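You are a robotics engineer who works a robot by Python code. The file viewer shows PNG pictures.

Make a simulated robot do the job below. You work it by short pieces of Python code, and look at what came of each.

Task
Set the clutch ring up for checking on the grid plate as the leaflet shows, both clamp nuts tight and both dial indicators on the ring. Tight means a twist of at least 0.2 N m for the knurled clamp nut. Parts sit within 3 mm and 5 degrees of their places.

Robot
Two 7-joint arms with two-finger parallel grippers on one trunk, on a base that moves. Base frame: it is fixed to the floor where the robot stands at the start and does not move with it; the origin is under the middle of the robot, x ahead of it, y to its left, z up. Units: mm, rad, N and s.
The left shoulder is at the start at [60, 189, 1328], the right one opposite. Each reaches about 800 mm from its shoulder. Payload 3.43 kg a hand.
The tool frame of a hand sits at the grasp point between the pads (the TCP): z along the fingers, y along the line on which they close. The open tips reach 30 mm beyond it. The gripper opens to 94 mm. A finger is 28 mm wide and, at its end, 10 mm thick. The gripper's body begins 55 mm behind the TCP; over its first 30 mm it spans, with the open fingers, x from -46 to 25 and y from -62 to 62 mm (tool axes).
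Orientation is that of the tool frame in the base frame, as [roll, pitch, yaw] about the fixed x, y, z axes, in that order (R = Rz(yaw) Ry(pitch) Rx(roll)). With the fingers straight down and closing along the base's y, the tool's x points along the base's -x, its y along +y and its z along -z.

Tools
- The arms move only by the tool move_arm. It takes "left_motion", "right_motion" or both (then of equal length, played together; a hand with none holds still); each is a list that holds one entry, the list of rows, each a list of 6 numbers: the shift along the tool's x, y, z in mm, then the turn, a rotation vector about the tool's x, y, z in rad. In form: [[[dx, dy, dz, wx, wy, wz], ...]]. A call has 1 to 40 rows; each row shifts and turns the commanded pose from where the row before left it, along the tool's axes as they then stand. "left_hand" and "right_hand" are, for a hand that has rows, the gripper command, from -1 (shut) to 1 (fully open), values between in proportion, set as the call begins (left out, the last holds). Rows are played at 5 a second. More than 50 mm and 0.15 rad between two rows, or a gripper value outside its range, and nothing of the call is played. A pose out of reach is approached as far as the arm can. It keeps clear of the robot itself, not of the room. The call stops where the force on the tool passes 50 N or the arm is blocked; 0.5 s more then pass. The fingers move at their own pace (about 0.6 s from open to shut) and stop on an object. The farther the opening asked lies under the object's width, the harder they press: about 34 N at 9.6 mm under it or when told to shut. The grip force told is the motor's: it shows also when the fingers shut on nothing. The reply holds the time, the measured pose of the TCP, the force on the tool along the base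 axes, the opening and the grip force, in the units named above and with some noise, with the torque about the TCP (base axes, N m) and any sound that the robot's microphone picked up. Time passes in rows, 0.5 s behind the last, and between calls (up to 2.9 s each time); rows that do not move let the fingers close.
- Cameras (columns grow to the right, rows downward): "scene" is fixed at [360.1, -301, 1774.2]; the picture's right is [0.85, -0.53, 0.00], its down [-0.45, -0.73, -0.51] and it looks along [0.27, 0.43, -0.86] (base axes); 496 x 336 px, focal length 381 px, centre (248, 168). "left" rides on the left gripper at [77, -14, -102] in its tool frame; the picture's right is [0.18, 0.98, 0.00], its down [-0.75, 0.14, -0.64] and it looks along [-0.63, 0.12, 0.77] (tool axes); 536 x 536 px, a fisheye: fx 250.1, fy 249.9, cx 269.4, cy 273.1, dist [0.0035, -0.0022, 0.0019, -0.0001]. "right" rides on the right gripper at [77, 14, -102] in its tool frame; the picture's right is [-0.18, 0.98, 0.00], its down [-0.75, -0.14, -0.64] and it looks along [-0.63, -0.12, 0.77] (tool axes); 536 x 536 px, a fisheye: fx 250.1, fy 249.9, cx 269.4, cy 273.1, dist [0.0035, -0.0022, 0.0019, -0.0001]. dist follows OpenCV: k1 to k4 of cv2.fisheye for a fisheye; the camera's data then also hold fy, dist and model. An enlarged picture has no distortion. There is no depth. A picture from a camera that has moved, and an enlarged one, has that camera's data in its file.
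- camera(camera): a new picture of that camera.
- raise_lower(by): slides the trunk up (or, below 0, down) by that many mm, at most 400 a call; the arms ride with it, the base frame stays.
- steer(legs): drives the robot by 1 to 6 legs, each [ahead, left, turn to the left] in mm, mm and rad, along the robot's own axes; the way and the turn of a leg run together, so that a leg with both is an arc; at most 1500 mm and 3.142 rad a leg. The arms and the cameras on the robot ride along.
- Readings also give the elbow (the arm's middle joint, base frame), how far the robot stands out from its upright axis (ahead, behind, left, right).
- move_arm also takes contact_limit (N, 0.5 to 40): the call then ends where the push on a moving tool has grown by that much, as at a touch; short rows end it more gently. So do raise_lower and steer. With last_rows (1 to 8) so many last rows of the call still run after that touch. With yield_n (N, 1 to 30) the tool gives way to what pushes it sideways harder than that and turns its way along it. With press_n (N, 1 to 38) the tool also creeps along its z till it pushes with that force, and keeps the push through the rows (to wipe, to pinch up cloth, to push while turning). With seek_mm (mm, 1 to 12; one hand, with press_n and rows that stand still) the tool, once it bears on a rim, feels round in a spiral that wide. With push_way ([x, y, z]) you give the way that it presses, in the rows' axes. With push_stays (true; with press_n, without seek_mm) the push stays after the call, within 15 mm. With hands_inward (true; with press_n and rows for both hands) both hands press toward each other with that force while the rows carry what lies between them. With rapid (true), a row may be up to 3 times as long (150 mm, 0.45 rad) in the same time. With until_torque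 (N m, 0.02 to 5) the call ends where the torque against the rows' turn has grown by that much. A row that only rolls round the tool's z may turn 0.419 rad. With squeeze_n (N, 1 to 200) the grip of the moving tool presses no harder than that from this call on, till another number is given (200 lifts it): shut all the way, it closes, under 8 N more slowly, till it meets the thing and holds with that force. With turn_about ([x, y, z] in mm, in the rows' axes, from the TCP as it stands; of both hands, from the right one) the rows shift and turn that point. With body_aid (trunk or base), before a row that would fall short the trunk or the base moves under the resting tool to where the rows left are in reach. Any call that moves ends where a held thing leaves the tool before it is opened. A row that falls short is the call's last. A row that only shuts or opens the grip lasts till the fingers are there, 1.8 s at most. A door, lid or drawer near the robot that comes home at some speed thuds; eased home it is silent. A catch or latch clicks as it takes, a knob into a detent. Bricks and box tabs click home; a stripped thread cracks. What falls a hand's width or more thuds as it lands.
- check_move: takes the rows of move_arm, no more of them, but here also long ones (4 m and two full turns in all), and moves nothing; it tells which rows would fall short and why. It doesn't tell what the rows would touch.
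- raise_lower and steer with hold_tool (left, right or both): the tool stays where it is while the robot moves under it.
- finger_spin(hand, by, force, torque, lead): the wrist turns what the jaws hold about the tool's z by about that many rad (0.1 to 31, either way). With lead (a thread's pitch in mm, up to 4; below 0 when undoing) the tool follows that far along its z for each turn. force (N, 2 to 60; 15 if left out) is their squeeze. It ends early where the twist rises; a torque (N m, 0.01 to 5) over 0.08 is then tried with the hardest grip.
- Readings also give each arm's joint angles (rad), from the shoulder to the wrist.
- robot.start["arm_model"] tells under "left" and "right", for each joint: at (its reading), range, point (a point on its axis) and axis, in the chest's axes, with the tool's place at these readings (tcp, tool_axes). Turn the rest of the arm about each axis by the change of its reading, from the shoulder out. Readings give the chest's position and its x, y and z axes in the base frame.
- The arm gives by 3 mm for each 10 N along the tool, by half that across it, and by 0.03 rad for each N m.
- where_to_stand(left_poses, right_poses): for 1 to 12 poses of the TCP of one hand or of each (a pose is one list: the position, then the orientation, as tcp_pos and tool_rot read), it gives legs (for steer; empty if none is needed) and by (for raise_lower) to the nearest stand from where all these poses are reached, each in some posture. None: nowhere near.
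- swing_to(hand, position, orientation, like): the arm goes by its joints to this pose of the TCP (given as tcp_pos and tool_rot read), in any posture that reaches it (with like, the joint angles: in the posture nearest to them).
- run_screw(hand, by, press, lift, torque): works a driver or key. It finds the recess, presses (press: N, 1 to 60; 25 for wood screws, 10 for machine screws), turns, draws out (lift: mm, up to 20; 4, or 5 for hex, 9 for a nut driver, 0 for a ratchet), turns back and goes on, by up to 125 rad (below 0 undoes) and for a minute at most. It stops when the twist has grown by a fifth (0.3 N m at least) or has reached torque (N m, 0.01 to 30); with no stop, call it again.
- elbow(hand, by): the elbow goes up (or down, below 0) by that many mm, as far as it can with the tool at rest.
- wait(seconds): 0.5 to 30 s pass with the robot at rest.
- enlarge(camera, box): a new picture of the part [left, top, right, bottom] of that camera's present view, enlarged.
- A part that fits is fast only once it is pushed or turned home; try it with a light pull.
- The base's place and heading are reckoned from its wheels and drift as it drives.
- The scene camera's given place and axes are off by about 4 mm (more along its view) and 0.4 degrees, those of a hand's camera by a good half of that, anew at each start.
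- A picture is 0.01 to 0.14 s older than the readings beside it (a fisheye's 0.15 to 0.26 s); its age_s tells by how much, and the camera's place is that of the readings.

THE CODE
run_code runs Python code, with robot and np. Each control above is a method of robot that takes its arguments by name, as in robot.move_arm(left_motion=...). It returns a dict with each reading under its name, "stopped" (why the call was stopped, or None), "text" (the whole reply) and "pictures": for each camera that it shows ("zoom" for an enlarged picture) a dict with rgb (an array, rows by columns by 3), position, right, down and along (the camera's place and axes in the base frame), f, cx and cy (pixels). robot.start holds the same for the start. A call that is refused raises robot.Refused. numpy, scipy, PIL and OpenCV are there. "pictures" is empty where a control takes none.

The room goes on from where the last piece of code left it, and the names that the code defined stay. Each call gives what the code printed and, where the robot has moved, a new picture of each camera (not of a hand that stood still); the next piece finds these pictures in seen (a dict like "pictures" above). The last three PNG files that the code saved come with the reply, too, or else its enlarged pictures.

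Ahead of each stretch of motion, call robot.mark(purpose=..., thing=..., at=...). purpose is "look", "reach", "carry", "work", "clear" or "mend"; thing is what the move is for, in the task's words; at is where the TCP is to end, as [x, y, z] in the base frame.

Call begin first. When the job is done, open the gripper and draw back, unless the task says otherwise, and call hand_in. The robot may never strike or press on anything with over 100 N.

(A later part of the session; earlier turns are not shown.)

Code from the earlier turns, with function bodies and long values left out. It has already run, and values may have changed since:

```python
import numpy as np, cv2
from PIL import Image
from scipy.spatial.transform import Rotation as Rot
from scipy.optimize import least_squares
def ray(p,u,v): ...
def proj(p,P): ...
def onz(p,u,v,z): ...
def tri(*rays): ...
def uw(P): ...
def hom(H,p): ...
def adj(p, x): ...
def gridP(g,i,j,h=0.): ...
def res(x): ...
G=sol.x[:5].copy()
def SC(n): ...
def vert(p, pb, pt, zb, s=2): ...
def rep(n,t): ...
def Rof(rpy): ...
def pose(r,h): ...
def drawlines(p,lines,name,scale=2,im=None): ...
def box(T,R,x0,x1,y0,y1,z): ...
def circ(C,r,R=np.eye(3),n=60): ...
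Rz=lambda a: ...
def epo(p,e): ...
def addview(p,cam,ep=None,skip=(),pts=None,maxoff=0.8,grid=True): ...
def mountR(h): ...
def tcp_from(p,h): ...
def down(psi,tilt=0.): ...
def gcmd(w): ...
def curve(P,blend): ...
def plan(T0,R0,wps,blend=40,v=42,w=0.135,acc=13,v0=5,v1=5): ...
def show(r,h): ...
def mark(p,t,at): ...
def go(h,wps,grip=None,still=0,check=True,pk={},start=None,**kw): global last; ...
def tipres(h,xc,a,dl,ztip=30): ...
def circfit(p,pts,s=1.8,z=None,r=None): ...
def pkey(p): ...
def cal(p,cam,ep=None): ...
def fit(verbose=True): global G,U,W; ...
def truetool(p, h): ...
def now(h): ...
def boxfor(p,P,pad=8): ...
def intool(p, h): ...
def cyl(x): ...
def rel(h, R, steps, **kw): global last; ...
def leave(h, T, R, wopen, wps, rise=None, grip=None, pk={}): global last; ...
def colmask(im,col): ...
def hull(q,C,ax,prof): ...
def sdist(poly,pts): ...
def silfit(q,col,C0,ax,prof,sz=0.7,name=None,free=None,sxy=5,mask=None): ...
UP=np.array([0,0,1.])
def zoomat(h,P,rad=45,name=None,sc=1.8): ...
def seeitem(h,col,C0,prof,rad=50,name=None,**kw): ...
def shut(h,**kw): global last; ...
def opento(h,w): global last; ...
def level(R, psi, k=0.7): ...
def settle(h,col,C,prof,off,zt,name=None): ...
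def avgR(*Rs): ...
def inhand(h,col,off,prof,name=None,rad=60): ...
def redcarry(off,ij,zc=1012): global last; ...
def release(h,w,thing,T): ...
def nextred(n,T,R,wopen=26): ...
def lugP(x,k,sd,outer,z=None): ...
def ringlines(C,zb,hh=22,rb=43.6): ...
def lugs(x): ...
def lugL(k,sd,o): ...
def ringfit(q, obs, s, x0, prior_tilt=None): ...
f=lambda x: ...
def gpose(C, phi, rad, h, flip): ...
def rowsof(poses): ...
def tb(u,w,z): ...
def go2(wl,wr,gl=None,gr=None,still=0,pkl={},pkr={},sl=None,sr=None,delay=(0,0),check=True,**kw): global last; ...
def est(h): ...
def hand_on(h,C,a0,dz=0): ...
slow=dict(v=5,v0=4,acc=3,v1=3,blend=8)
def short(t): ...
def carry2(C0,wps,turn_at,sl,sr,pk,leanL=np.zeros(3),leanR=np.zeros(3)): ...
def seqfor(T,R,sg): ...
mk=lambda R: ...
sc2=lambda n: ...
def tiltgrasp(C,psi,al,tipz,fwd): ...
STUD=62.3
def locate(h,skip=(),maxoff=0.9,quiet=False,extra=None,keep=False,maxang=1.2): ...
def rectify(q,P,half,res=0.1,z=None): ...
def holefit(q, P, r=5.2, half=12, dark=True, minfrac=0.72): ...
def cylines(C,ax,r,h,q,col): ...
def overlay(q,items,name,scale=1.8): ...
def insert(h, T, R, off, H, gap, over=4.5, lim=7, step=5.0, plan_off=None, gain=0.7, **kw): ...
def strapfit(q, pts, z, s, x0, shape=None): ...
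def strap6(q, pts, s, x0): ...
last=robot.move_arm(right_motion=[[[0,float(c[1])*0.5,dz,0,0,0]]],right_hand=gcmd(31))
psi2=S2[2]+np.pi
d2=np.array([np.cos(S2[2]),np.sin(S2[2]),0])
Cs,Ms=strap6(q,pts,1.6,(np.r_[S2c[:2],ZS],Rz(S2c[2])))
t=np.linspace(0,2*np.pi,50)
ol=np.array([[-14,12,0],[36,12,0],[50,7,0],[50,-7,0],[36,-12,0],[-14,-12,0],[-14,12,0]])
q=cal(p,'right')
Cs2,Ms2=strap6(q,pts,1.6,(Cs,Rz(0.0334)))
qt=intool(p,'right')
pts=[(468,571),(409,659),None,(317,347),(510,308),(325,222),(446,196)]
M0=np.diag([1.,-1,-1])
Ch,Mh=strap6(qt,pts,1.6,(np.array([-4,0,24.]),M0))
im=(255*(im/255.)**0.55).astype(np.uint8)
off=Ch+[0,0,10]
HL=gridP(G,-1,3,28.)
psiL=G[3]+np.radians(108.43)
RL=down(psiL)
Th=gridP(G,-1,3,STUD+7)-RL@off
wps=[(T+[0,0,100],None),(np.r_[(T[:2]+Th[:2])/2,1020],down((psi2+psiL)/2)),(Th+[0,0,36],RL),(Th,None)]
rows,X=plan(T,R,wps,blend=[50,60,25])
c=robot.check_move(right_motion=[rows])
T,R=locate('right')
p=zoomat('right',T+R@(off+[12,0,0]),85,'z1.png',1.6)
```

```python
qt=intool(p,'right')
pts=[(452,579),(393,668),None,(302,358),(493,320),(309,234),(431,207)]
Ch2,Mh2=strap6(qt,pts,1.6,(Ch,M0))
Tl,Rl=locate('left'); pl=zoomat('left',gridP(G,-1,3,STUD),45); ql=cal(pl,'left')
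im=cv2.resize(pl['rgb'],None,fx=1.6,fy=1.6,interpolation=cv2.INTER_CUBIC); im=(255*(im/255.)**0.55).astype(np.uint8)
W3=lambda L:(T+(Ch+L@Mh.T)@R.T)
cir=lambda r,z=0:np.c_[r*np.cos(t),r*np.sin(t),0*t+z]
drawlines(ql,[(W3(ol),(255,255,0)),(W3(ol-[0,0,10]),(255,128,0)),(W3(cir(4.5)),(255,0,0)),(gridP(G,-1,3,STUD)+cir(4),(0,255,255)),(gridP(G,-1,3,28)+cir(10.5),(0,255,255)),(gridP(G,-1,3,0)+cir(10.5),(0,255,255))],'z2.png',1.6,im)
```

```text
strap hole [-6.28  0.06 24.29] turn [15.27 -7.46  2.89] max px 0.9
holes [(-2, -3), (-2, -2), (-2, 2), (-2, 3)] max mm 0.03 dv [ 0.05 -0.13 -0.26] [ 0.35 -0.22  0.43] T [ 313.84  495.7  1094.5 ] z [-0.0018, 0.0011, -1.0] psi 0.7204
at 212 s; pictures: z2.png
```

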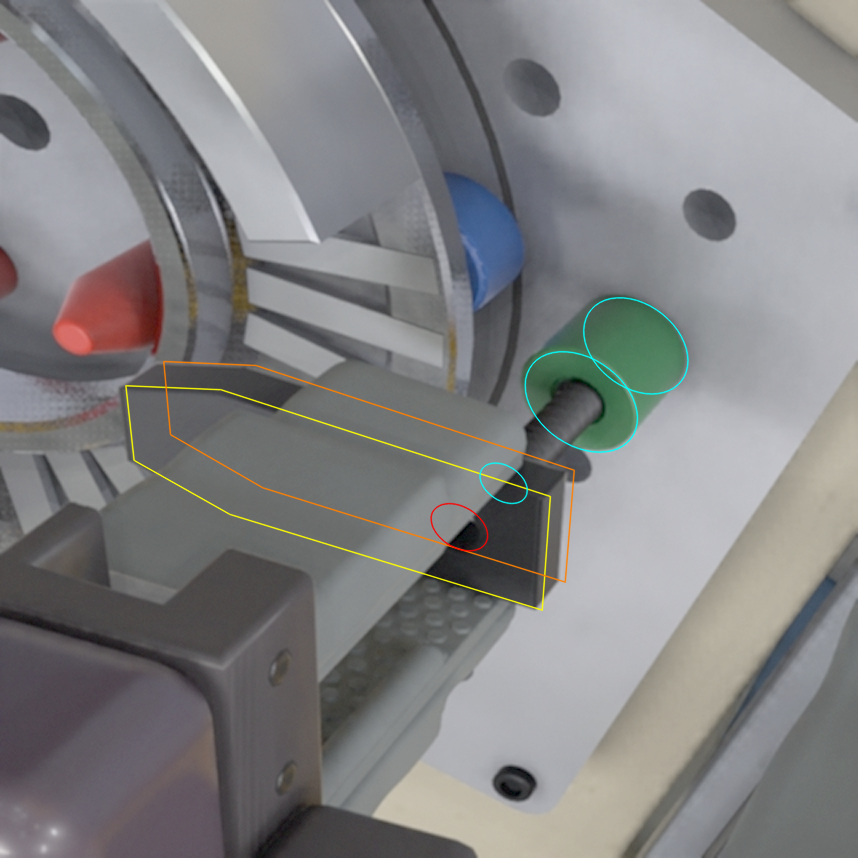

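```python
im=cv2.resize(pl['rgb'],None,fx=1.6,fy=1.6,interpolation=cv2.INTER_CUBIC); im=(255*(im/255.)**0.5).astype(np.uint8)
a=im[440:640,470:620]; b=im[340:540,100:250]
Image.fromarray(cv2.resize(np.concatenate([a,b],1),None,fx=4,fy=4,interpolation=cv2.INTER_CUBIC)).save('z2.png')
```

```text
at 212 s; pictures: z2.png
```

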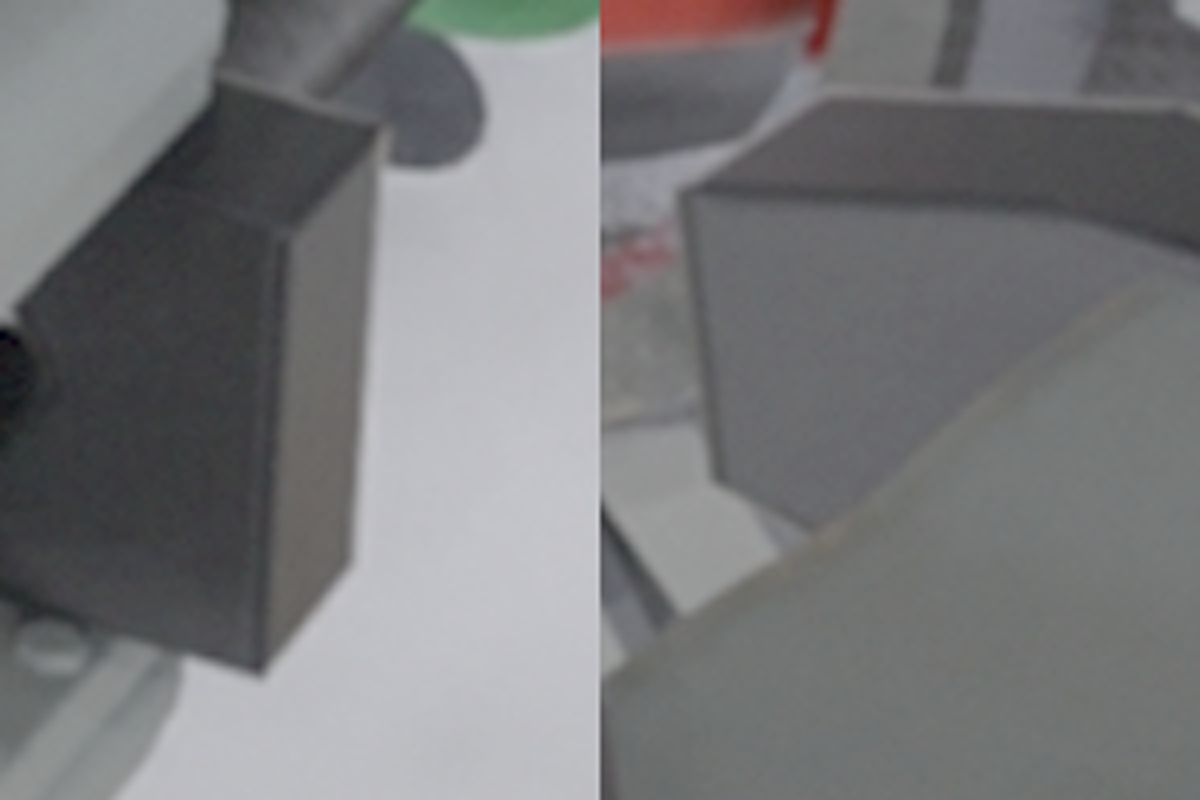

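```python
A=lambda x,y:((470+x/4)/1.6,(440+y/4)/1.6); B=lambda x,y:((100+(x-600)/4)/1.6,(340+y/4)/1.6)
obsL=[([-14,-12,0],A(287,237)),([-14,12,0],A(262,680)),([-14,-12,-10],A(384,128)),([-14,12,-10],A(353,565)),([50,-7,0],B(682,190)),([50,7,0],B(716,480))]
obsR=[([0,0,0],(452,579)),([-14,12,0],(393,668)),([36,12,0],(302,358)),([36,-12,0],(493,320)),([50,7,0],(309,234)),([50,-7,0],(431,207)),([50,7,-10],(316,206)),([50,-7,-10],(430,183))]
qr=cal(p,'right')
def f(x):
    M=R@Mh@Rot.from_rotvec(x[3:6]).as_matrix()
    return np.concatenate([proj(ql,x[:3]+x[6]*M@np.array(l))-np.array(uv) for l,uv in obsL]+[proj(qr,x[:3]+x[6]*M@np.array(l))-(np.array(uv)+.5)/1.6 for l,uv in obsR])
s=least_squares(f,np.r_[T+R@Ch,0,0,0,1],x_scale='jac'); print(s.x[:3],s.x[3:]*1000,np.round(s.fun,1))
Cj=R.T@(s.x[:3]-T); Mj=R@Mh@Rot.from_rotvec(s.x[3:6]).as_matrix(); print('in tool',Cj,'axis',Mj[:,2]*1000,'dir',np.degrees(np.arctan2(Mj[1,0],Mj[0,0])-G[3]))
print('bottom rel stud',s.x[:3]-10*Mj[:,2]-gridP(G,-1,3,STUD))
```

```text
[476.25 432.39 957.23] [ -2.73   0.42  -1.3  990.17] [ 0.4 -1.3 -0.5 -0.1  0.2 -0.7 -0.3  0.3 -0.1 -0.5 -0.2  0.4 -0.   0.9 -0.6  0.2 -0.5 -0.8  0.1  0.2  0.3 -0.8 -1.2  0.8  0.8  0.5  0.   0.3]
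in tool [-5.45  0.12 22.88] axis [-16.25  -0.52 999.87] dir -71.30182640103487
bottom rel stud [-0.66 -0.74  8.77]
at 212 s; pictures: none, as the robot has not moved
```

```python
off2=R.T@(s.x[:3]-9.9*Mj[:,2]-T); print(off2)
T,R,e=insert('right',T,R,off2,HL,8.7,over=4,lim=6,plan_off=off,gain=0.7)
p=zoomat('right',T+R@(off+[12,0,0]),85,'z1.png',1.6)
pl=zoomat('left',gridP(G,-1,3,40),45,'z2.png',1.6)
```

```text
[-5.42  0.02 32.78]
to seat [  0.66   0.74 -43.17]
t=215.1 right T=[479.33 428.03 937.51] uw=[548.14 335.42 937.51] psi=2.0769 z=[0.0037, 0.0013, -1.0] F=[0.3, -0.1, 4.1] M=[0.03, 0.05, -0.02] w=23.7 gf=34.1 chest=1219.5 stop=None
    ["right joints allow a turn about the tool's z of: [3.665, -2.269]"]
holes [(-2, 3), (0, 3)] max mm 0.02 dv [-0.74 -0.65  0.11] [ 0.68 -1.06  0.51] T [480.33 427.84 936.95] z [0.0044, 0.0008, -1.0] psi 2.0758
seat error [ 0.76 -0.54 -0.  ]
at 215 s; pictures: scene, right, z1.png, z2.png
```

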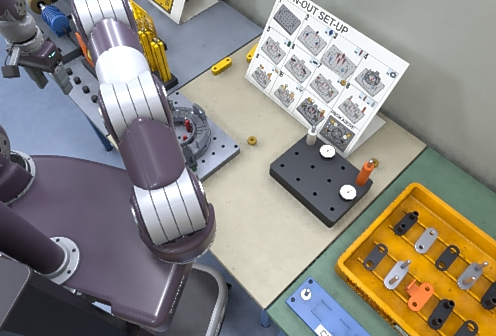

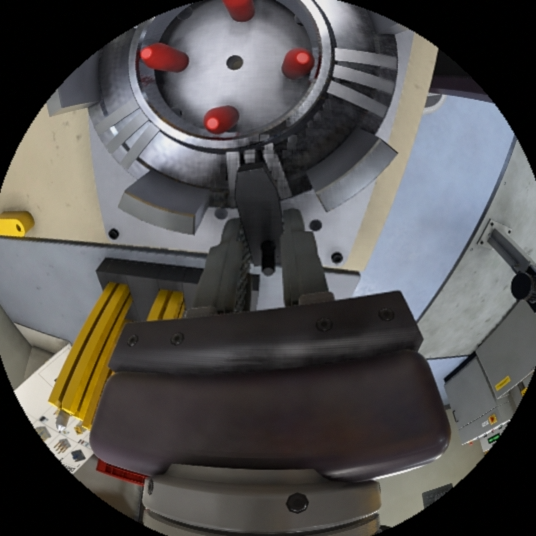

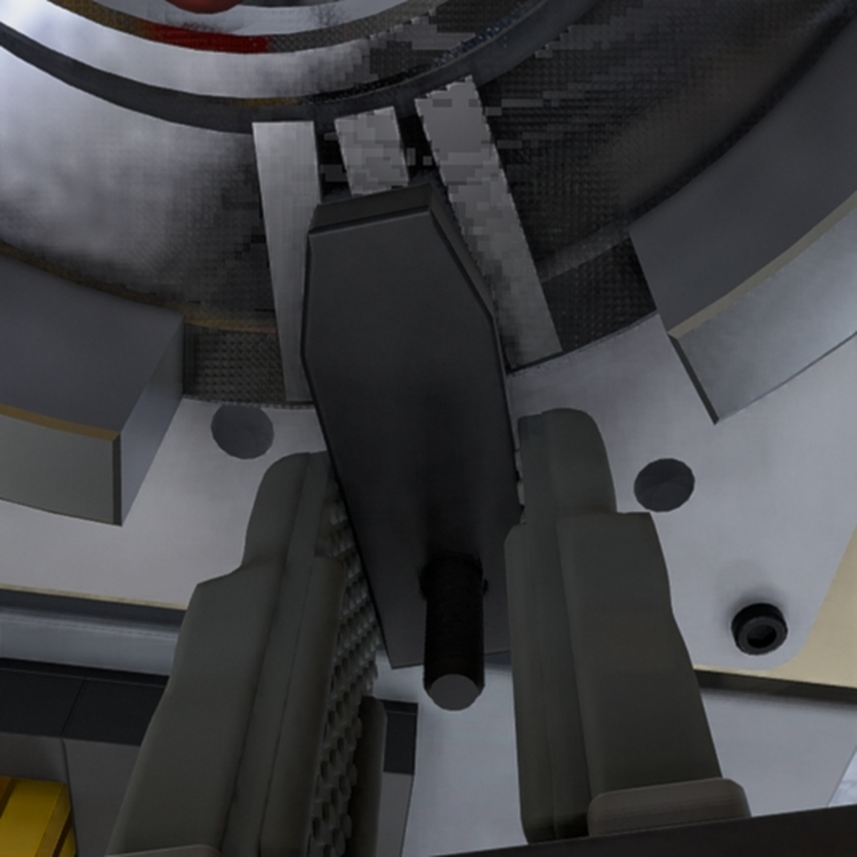

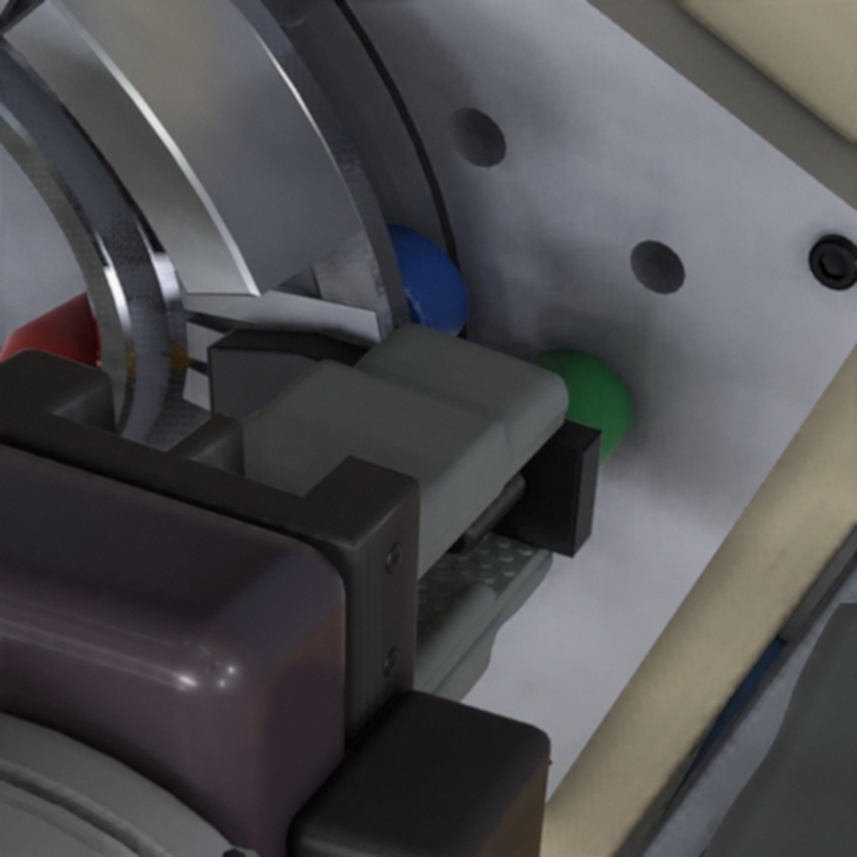

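```python
T,R=release('right',34,'clamp strap',T)
N1=np.array([705.4,218.1,867.3]); psn=2.8
Tg=np.r_[N1[:2],884.]
mark('reach','knurled clamp nut',Tg)
wps=[(T+[0,0,76],None),(np.r_[(T[:2]+Tg[:2])/2,1008],down((psiL+psn)/2)),(Tg+[0,0,105],down(psn)),(Tg+[0,0,26],None)]
T,R=go('right',wps,still=3,start=(T,R),pk=dict(blend=[22,60,40]))
p=zoomat('right',N1-[0,0,8],45,'z1.png',1.6)
pl=zoomat('left',gridP(G,-1,1,30),85,'z2.png',1.6)
```

```text
t=216.6 right T=[480.52 427.62 935.72] uw=[549.25 334.8  935.72] psi=2.0748 z=[0.006, -0.0032, -1.0] F=[-0.1, 0.4, -1.2] M=[-0.04, -0.03, -0.01] w=33.8 gf=0.0 chest=1219.4 stop=None
    ["right joints allow a turn about the tool's z of: [3.665, -2.269]"]
holes [(0, 3)] max mm 0.01 dv [-0.62  0.64  0.03] [-0.72 -0.69 -0.31] T [481.02 428.4  936.16] z [0.0065, -0.0023, -1.0] psi 2.0746
t=220.4 right T=[702.35 215.98 907.5 ] uw=[729.65  86.91 907.5 ] psi=2.7974 z=[-0.0037, 0.0012, -1.0] F=[0.0, -0.5, 0.9] M=[0.01, 0.01, 0.01] w=33.8 gf=0.0 chest=1220.5 stop=None
    ["right joints allow a turn about the tool's z of: [5.061, -0.873]"]
at 220 s; pictures: scene, right, z1.png, z2.png
```

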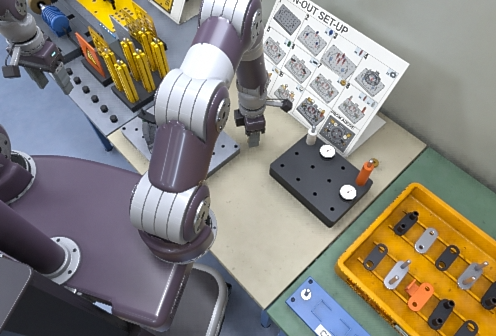

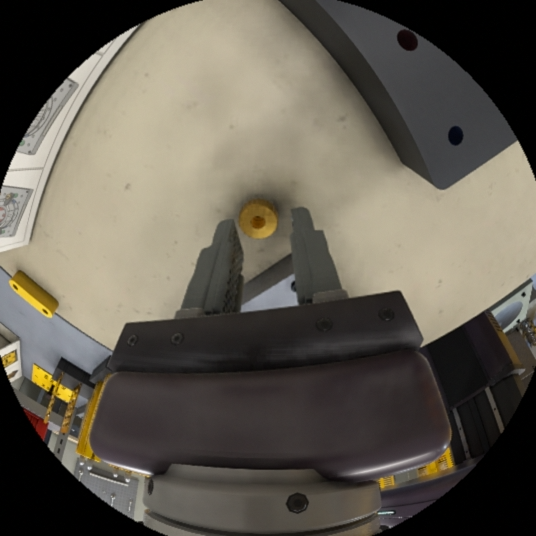

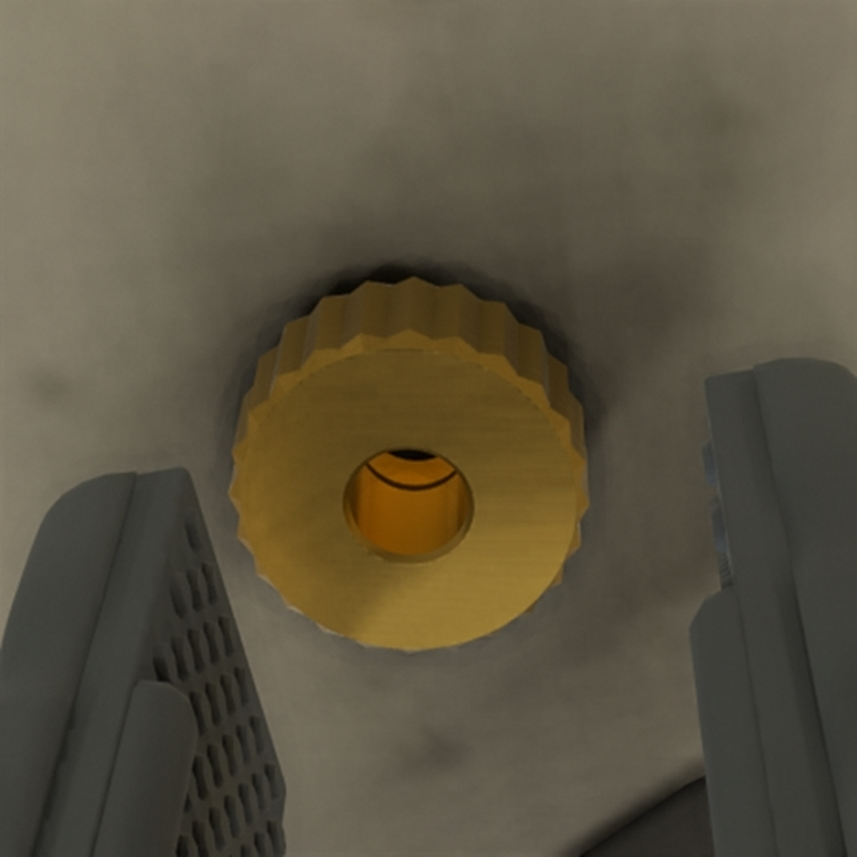

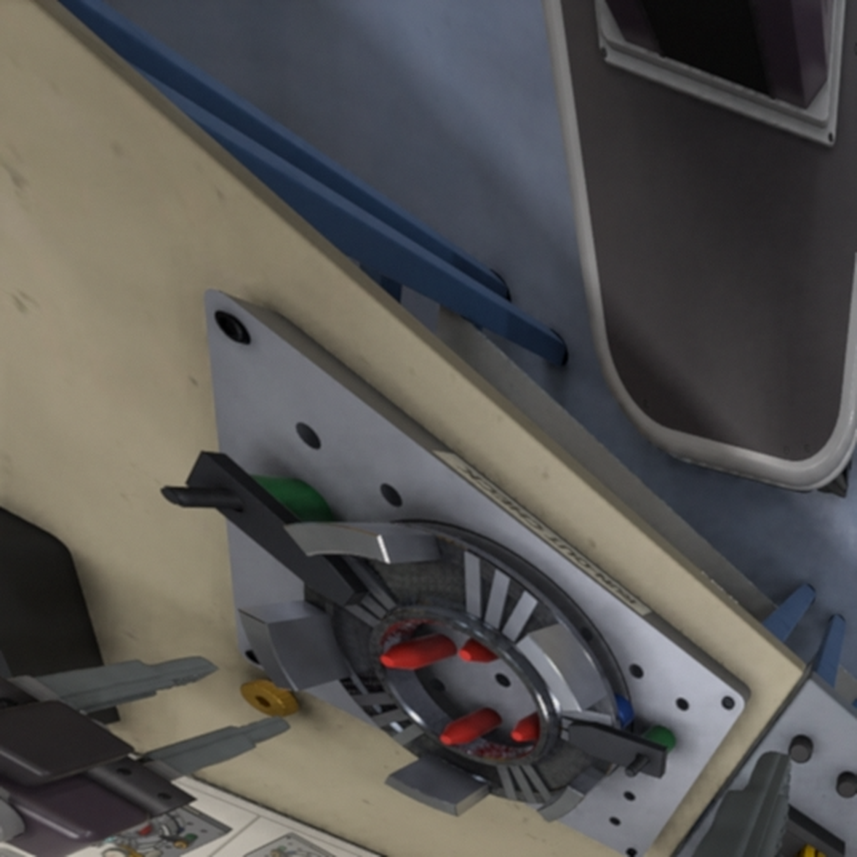

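```python
q=cal(p,'right'); T,R=truetool(p,'right'); qn1=q; pn1=p
def circ(q,pts,z,s=1.6):
    P=np.array([onz(q,(u+.5)/s,(v+.5)/s,z) for u,v in pts])[:,:2]
    o=least_squares(lambda x: np.linalg.norm(P-x[:2],axis=1)-x[2],np.r_[P.mean(0),5]); return o.x,np.abs(o.fun).max()
bore=[(343,508),(474,503),(408,446),(408,563),(362,466),(455,464),(362,548),(455,545)]
teeth=[(408,329),(360,334),(458,337),(313,350),(501,354),(276,376),(539,382),(248,411),(568,419),(229,494),(588,503)]
for z in (865,866,867,868): print(z,circ(q,bore,z),circ(q,teeth,z-1))
ql=cal(pl,'left')
print(tri(ray(q,408.5/1.6,504/1.6),ray(ql,262.5/1.6,699.5/1.6)))
C=np.r_[circ(q,bore,866.5)[0][:2],866.5]; print(R.T@(C-T))
P=onz(q,408.5/1.6,329.5/1.6,865.5); print(tri(ray(q,414.5/1.6,276.5/1.6),(P,UP)))
```

```text
865 (array([705.64, 220.52,   4.9 ]), np.float64(0.18800527121376032)) (array([705.71, 220.5 ,  13.56]), np.float64(0.056641670463843496))
866 (array([706.09, 220.2 ,   4.87]), np.float64(0.18673139744680878)) (array([706.15, 220.19,  13.47]), np.float64(0.05626046464079515))
867 (array([706.53, 219.88,   4.83]), np.float64(0.18545752367350854)) (array([706.59, 219.87,  13.38]), np.float64(0.055879258834586665))
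868 (array([706.98, 219.56,   4.8 ]), np.float64(0.18418364990228753)) (array([707.03, 219.55,  13.28]), np.float64(0.05549805301290611))
(array([705.61, 219.84, 865.09]), [np.float64(0.6172753582746809), np.float64(0.6172753582749012)])
[ 2.52 -5.16 40.99]
(array([717.71, 212.91, 856.3 ]), [np.float64(0.058776540057878225), np.float64(0.0587765400577569)])
at 220 s; pictures: none, as the robot has not moved
```

```python
N1=np.r_[circ(q,teeth,864.2)[0][:2],865.2]; d=np.r_[N1[:2],883.5]-T; print(d)
mark('reach','knurled clamp nut',T+d)
T,R=go('right',[(T+[d[0],d[1],-8],None),(T+d,None)],grip=38,still=2,start=(T,R),pk=slow,contact_limit=5)
print('pred in tool',R.T@(N1-T))
p=zoomat('right',N1-[0,0,4],50,'z1.png',1.6)
```

```text
[  3.45   4.46 -24.  ]
t=222.4 right T=[706.72 222.73 881.6 ] uw=[735.16  92.76 881.6 ] psi=2.7971 z=[-0.005, 0.0016, -1.0] F=[-0.6, 0.4, 0.6] M=[0.03, 0.0, 0.0] w=37.8 gf=0.0 chest=1220.5 stop=None
    ["right joints allow a turn about the tool's z of: [5.061, -0.873]"]
pred in tool [-0.02  2.46 16.4 ]
at 222 s; pictures: scene, right, z1.png
```

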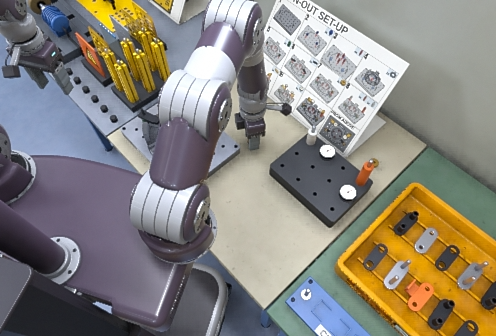

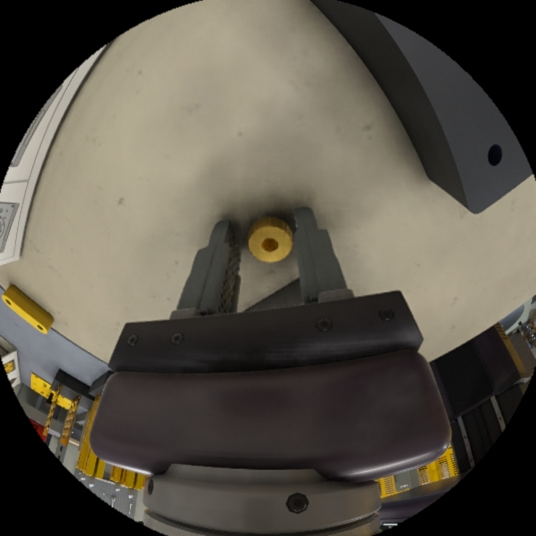

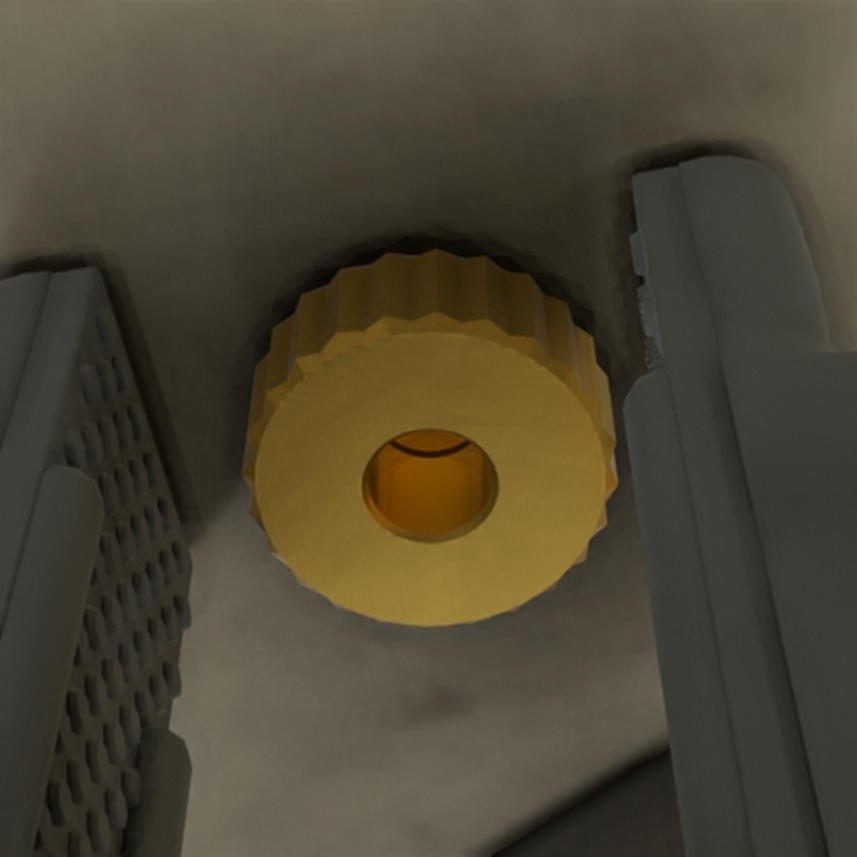

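```python
q=cal(p,'right'); T,R=truetool(p,'right')
bore=[(362,487),(498,485),(430,427),(430,543)]
teeth=[(435,312),(385,316),(486,318),(338,332),(535,335),(297,360),(575,364),(243,474),(617,478)]
for z in (864,865,866): print(z,circ(q,bore,z),circ(q,teeth,z-1))
T,R=shut('right')
p=zoomat('right',T+R@np.array([0,0,20]),50,'z1.png',1.6)
```

```text
864 (array([704.69, 221.07,   4.94]), np.float64(0.04868000478958834)) (array([704.7 , 220.94,  13.53]), np.float64(0.13477972414376893))
865 (array([705.27, 220.73,   4.9 ]), np.float64(0.04828288873566855)) (array([705.28, 220.61,  13.42]), np.float64(0.1336891312314208))
866 (array([705.85, 220.4 ,   4.86]), np.float64(0.04788577268617811)) (array([705.85, 220.27,  13.31]), np.float64(0.13259853828772883))
t=223.0 right T=[706.85 222.36 881.73] uw=[735.22  92.38 881.73] psi=2.7971 z=[-0.0058, 0.0009, -1.0] F=[-0.2, 0.0, 0.2] M=[0.0, 0.01, 0.01] w=25.8 gf=34.1 chest=1220.5 stop=None
    ["right joints allow a turn about the tool's z of: [5.061, -0.873]"]
at 223 s; pictures: scene, right, z1.png
```

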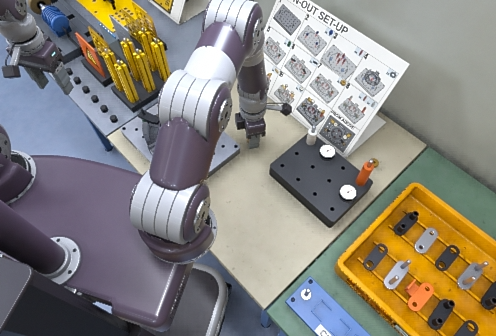

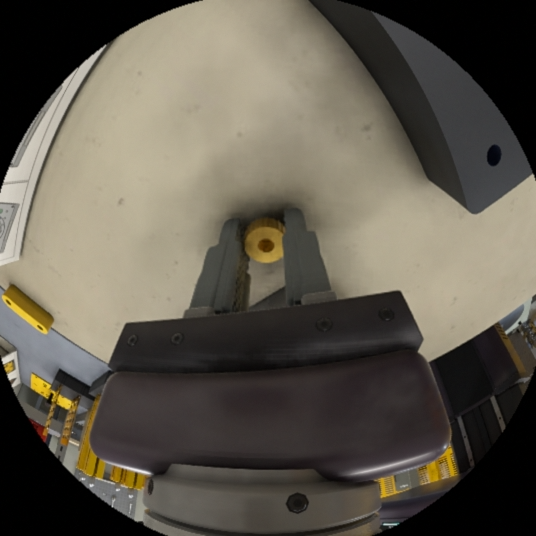

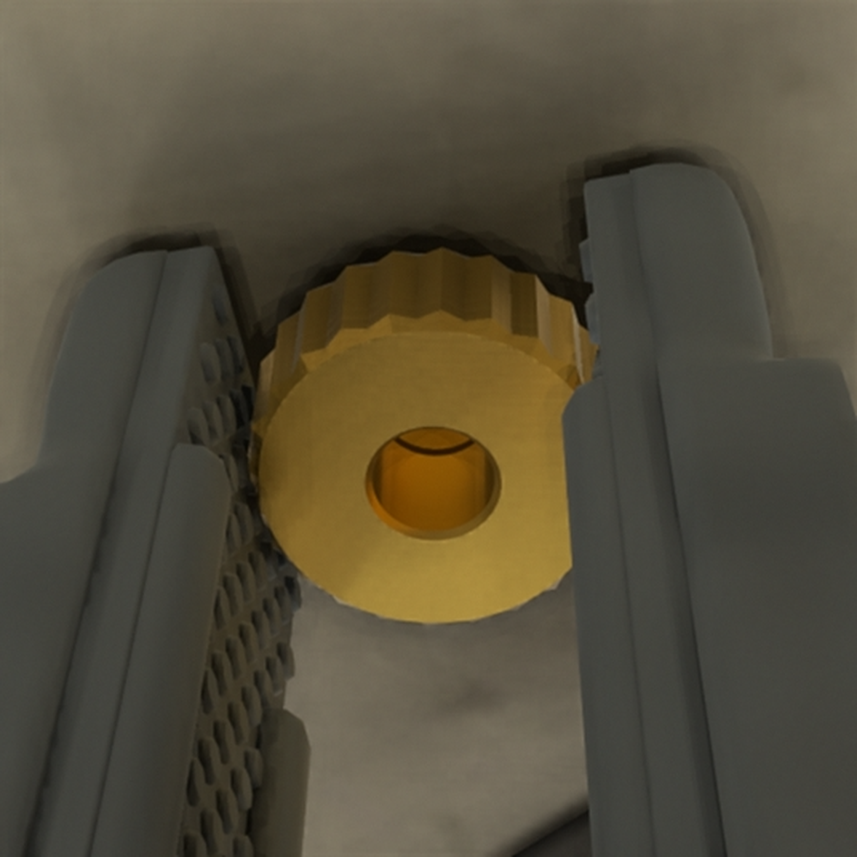

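```python
qt=intool(p,'right')
bore=[(365,483),(501,482),(433,424),(433,540)]
teeth=[(441,309),(389,313),(492,317),(342,328),(540,335),(301,356),(578,365)]
for z in (14,15,16,17): print(z,circ(qt,bore,z),circ(qt,teeth,z+1))
zt=15.7; offn=np.r_[circ(qt,teeth,zt+1)[0][:2],zt+16]; print(offn)
SRt=gridP(G,-1,-3,STUD); Rn=down(psn); Th=SRt+[0,0,6]-Rn@offn
T,R=est('right')
mark('carry','knurled clamp nut',Th-[0,0,6])
T,R=go('right',[(T+[0,0,118],None),(Th+[0,0,32],Rn),(Th,None)],still=3,start=(T,R),pk=dict(blend=[70,25]))
T,R=locate('right'); print('nut bottom rel stud top',T+R@offn-SRt)
p=zoomat('right',T+R@np.array([0,0,32]),55,'z1.png',1.6)
Tl,Rl=locate('left'); pl=zoomat('left',SRt+[0,0,5],45,'z2.png',1.6)
```

```text
14 (array([1.09, 0.39, 4.81]), np.float64(0.04433004830586729)) (array([ 1.04,  0.55, 13.19]), np.float64(0.06310784493571298))
15 (array([0.44, 0.25, 4.85]), np.float64(0.04470134781883761)) (array([ 0.39,  0.41, 13.3 ]), np.float64(0.0636320294799475))
16 (array([-0.21,  0.11,  4.89]), np.float64(0.04507264704364289)) (array([-0.26,  0.27, 13.41]), np.float64(0.06415621585063391))
17 (array([-0.87, -0.03,  4.93]), np.float64(0.045443943670416154)) (array([-0.91,  0.14, 13.52]), np.float64(0.06468040309815848))
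[-0.06  0.32 31.7 ]
t=225.7 right T=[515.3  219.45 975.52] uw=[546.24 123.76 975.52] psi=2.7984 z=[0.0031, 0.0006, -1.0] F=[0.1, 0.9, -0.6] M=[0.0, 0.0, -0.01] w=25.8 gf=34.4 chest=1222.9 stop=None
    ["right joints allow a turn about the tool's z of: [4.712, -2.094]"]
holes [(0, -3), (1, -3), (2, -3), (2, -2), (2, 3)] max mm 0.03 dv [ 0.11  0.55 -0.44] [-0.45 -0.91  0.16] T [515.14 219.55 976.24] z [0.003, 0.0014, -1.0] psi 2.7977
nut bottom rel stud top [-0.58 -1.61  6.08]
holes [(-2, -3), (-2, -2), (-2, 2), (-2, 3), (1, 3), (2, 3)] max mm 0.06 dv [ 0.33 -0.14 -1.6 ] [-1.07  0.81  1.5 ] T [ 313.46  494.52 1095.41] z [-0.0014, 0.0039, -1.0] psi 0.7215
at 226 s; pictures: scene, right, z1.png, z2.png
```

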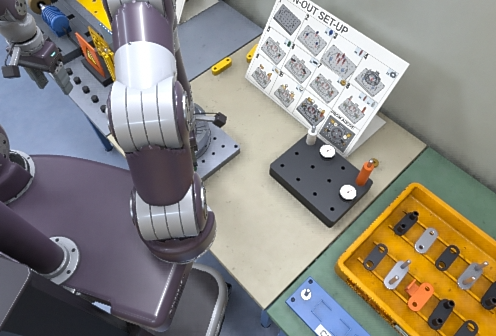

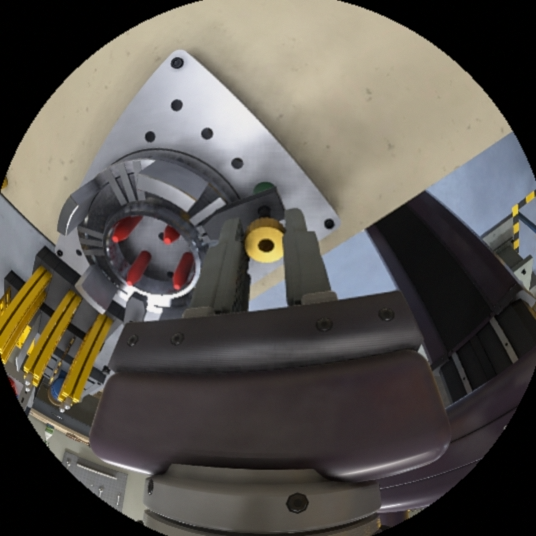

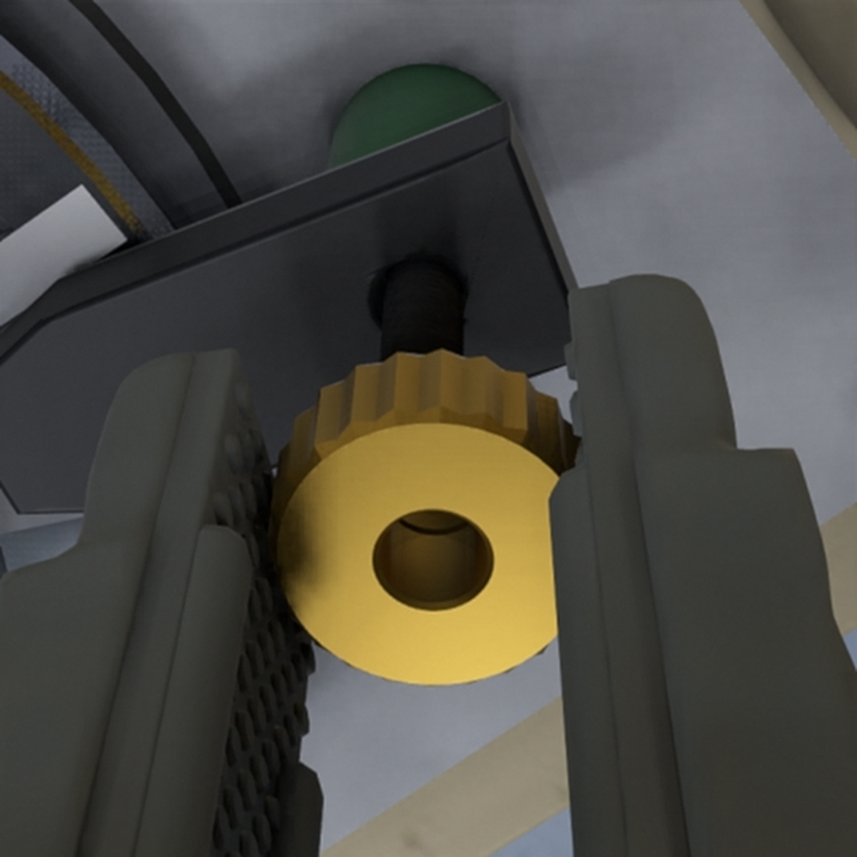

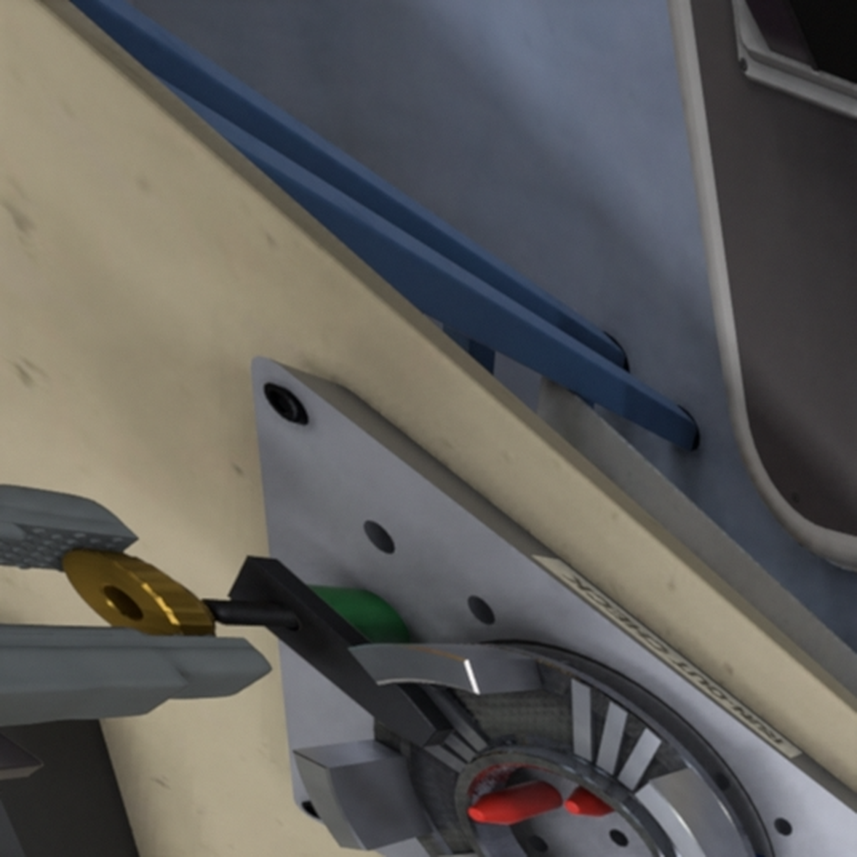

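```python
ql=cal(pl,'left'); qr=cal(p,'right')
im=cv2.resize(pl['rgb'],None,fx=4,fy=4,interpolation=cv2.INTER_CUBIC); im=(255*(im/255.)**0.6).astype(np.uint8)
Ct=T+R@(offn-[0,0,16])
im=drawlines(ql,[(Ct+cir(4.85),(255,0,0)),(Ct+cir(12.3),(255,0,0)),(SRt+cir(2.8),(0,255,255)),(gridP(G,-1,-3,38)+cir(4),(0,255,255))],'z2.png',4,im)
Image.fromarray(im[1300:1700,100:900]).save('z2.png')
X,e=tri(ray(qr,433.5/1.6,558/1.6),ray(ql,123/1.6,603/1.6)); print(X,e,R.T@(X-T))
```

```text
[514.79 219.66 959.56] [np.float64(0.025048914845300623), np.float64(0.025048914845408346)] [-0.41  0.05 16.68]
at 226 s; pictures: z2.png
```

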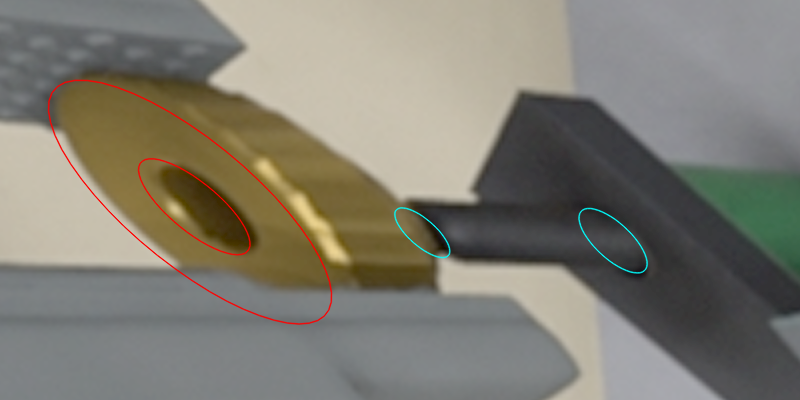

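```python
offn0=offn.copy(); offn=np.array([-0.55,0.1,32.7])
d=SRt-(T+R@offn); d0=SRt-(T+R@offn0); lat=d-0.3*d0; print(d,lat)
rel('right',R,[[lat[0],lat[1],-1.5],[0,0,-1.5],[0,0,-1.5]]+[[0,0,-1.5]]*7,contact_limit=3.5)
T,R=locate('right'); print('nut bottom rel stud top',T+R@offn-SRt)
p=zoomat('right',T+R@np.array([0,0,32]),55,'z1.png',1.6)
```

```text
[ 0.96  1.24 -5.08] [ 0.78  0.76 -3.25]
t=227.8 right T=[514.91 221.25 967.25] uw=[546.17 125.61 967.25] psi=2.7980 z=[0.004, 0.0004, -1.0] F=[1.1, -0.7, -0.9] M=[-0.01, -0.04, 0.01] w=25.8 gf=34.3 chest=1222.9 stop=stopped in row 8 (right hand): the force on the tool changed by as much as was asked; the commanded pose now lies on the row's line, as far along as the tool got
    ["right joints allow a turn about the tool's z of: [6.283, -4.014]", "stopped in row 8 (right hand): the force on the tool changed by as much as was asked; the commanded pose now lies on the row's line, as far along as the tool got"]
holes [(0, -3), (1, -3), (2, -3), (2, -2), (2, 3)] max mm 0.03 dv [-0.23  0.08 -0.83] [ 0.09 -0.72 -0.18] T [515.49 221.28 967.93] z [0.0044, 0.0009, -1.0] psi 2.7977
nut bottom rel stud top [-0.56  0.48 -3.23]
at 228 s; pictures: scene, right, z1.png
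```

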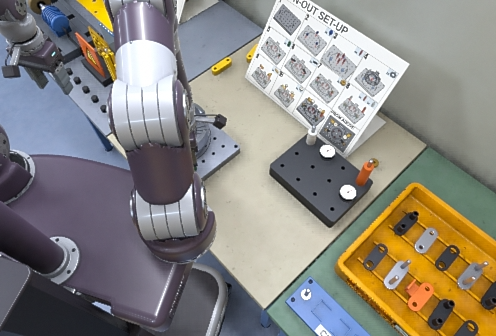

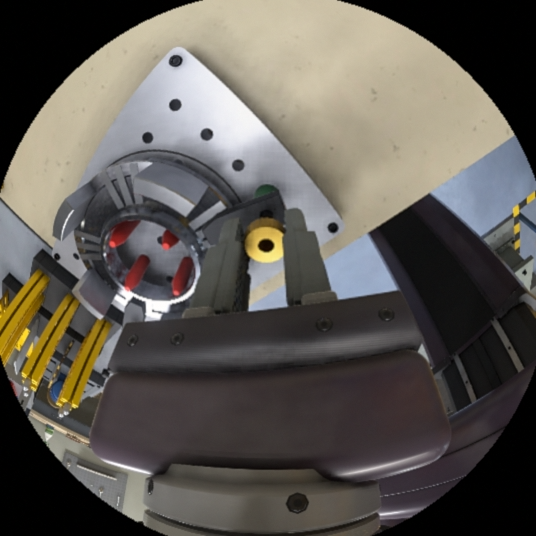

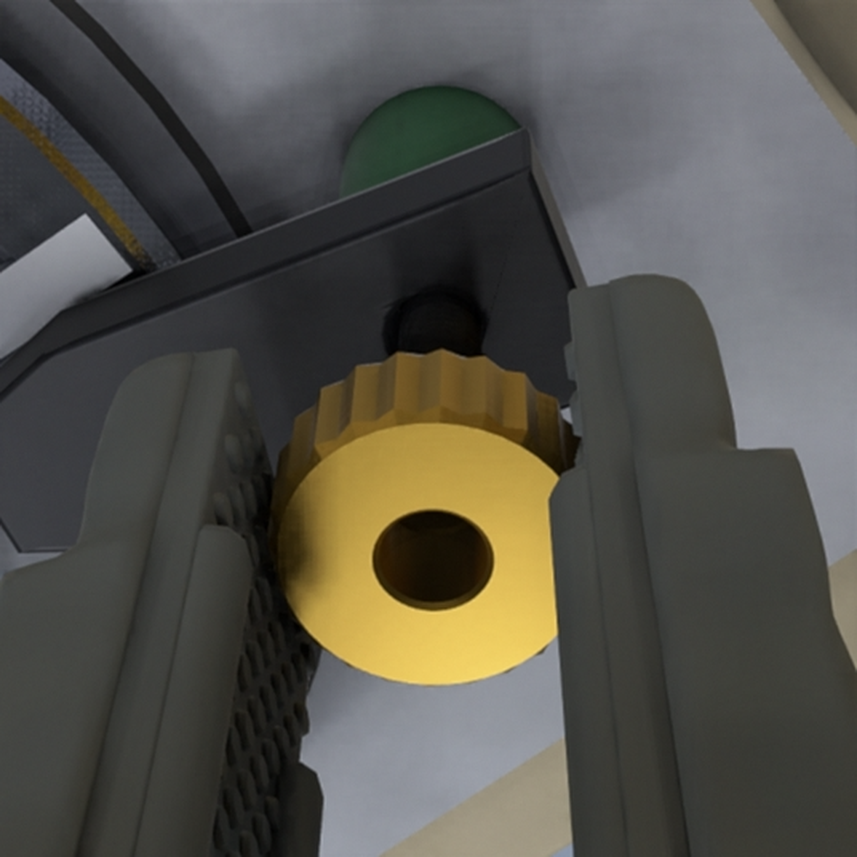

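```python
mark('work','knurled clamp nut',T-[0,0,1])
T0=T.copy()
rows=[[0.]*6]+[[0,0,0,0,0,a] for a in [0.15,0.3]+[0.4]*8+[0.25,0.1]]+[[0.]*6]*2
print(short(robot.check_move(right_motion=[rows])['text']))
last=robot.move_arm(right_motion=[rows],press_n=4,until_torque=0.25,turn_about=[-0.4,0.1,0]); T,R=show(last,'right')
print(last['right_joint angles'])
T,R=locate('right'); print('nut bottom rel stud top',T+R@offn-SRt)
p=zoomat('right',T+R@np.array([0,0,32]),55,'z1.png',1.6)
pl=zoomat('left',SRt+[0,0,5],45,'z2.png',1.6)
```

```text
ok
t=231.0 right T=[516.29 220.43 951.31] uw=[547.39 124.56 951.31] psi=-1.1988 z=[0.0061, 0.0049, -1.0] F=[-0.2, 0.8, 1.6] M=[0.0, -0.02, -0.04] w=25.8 gf=33.7 chest=1222.9 stop=None
    ["right joints allow a turn about the tool's z of: [3.491, -6.283]"]
[-0.396, 0.541, 0.387, 2.206, 1.166, -0.002, 1.145]
holes [(-2, -3), (0, -3)] max mm 0.06 dv [-0.99  0.31 -1.68] [ 0.19 -1.71  1.24] T [514.93 221.06 952.78] z [0.0056, 0.005, -1.0] psi -1.2009
nut bottom rel stud top [ -0.24  -0.18 -18.39]
at 231 s; pictures: scene, right, z1.png, z2.png
```

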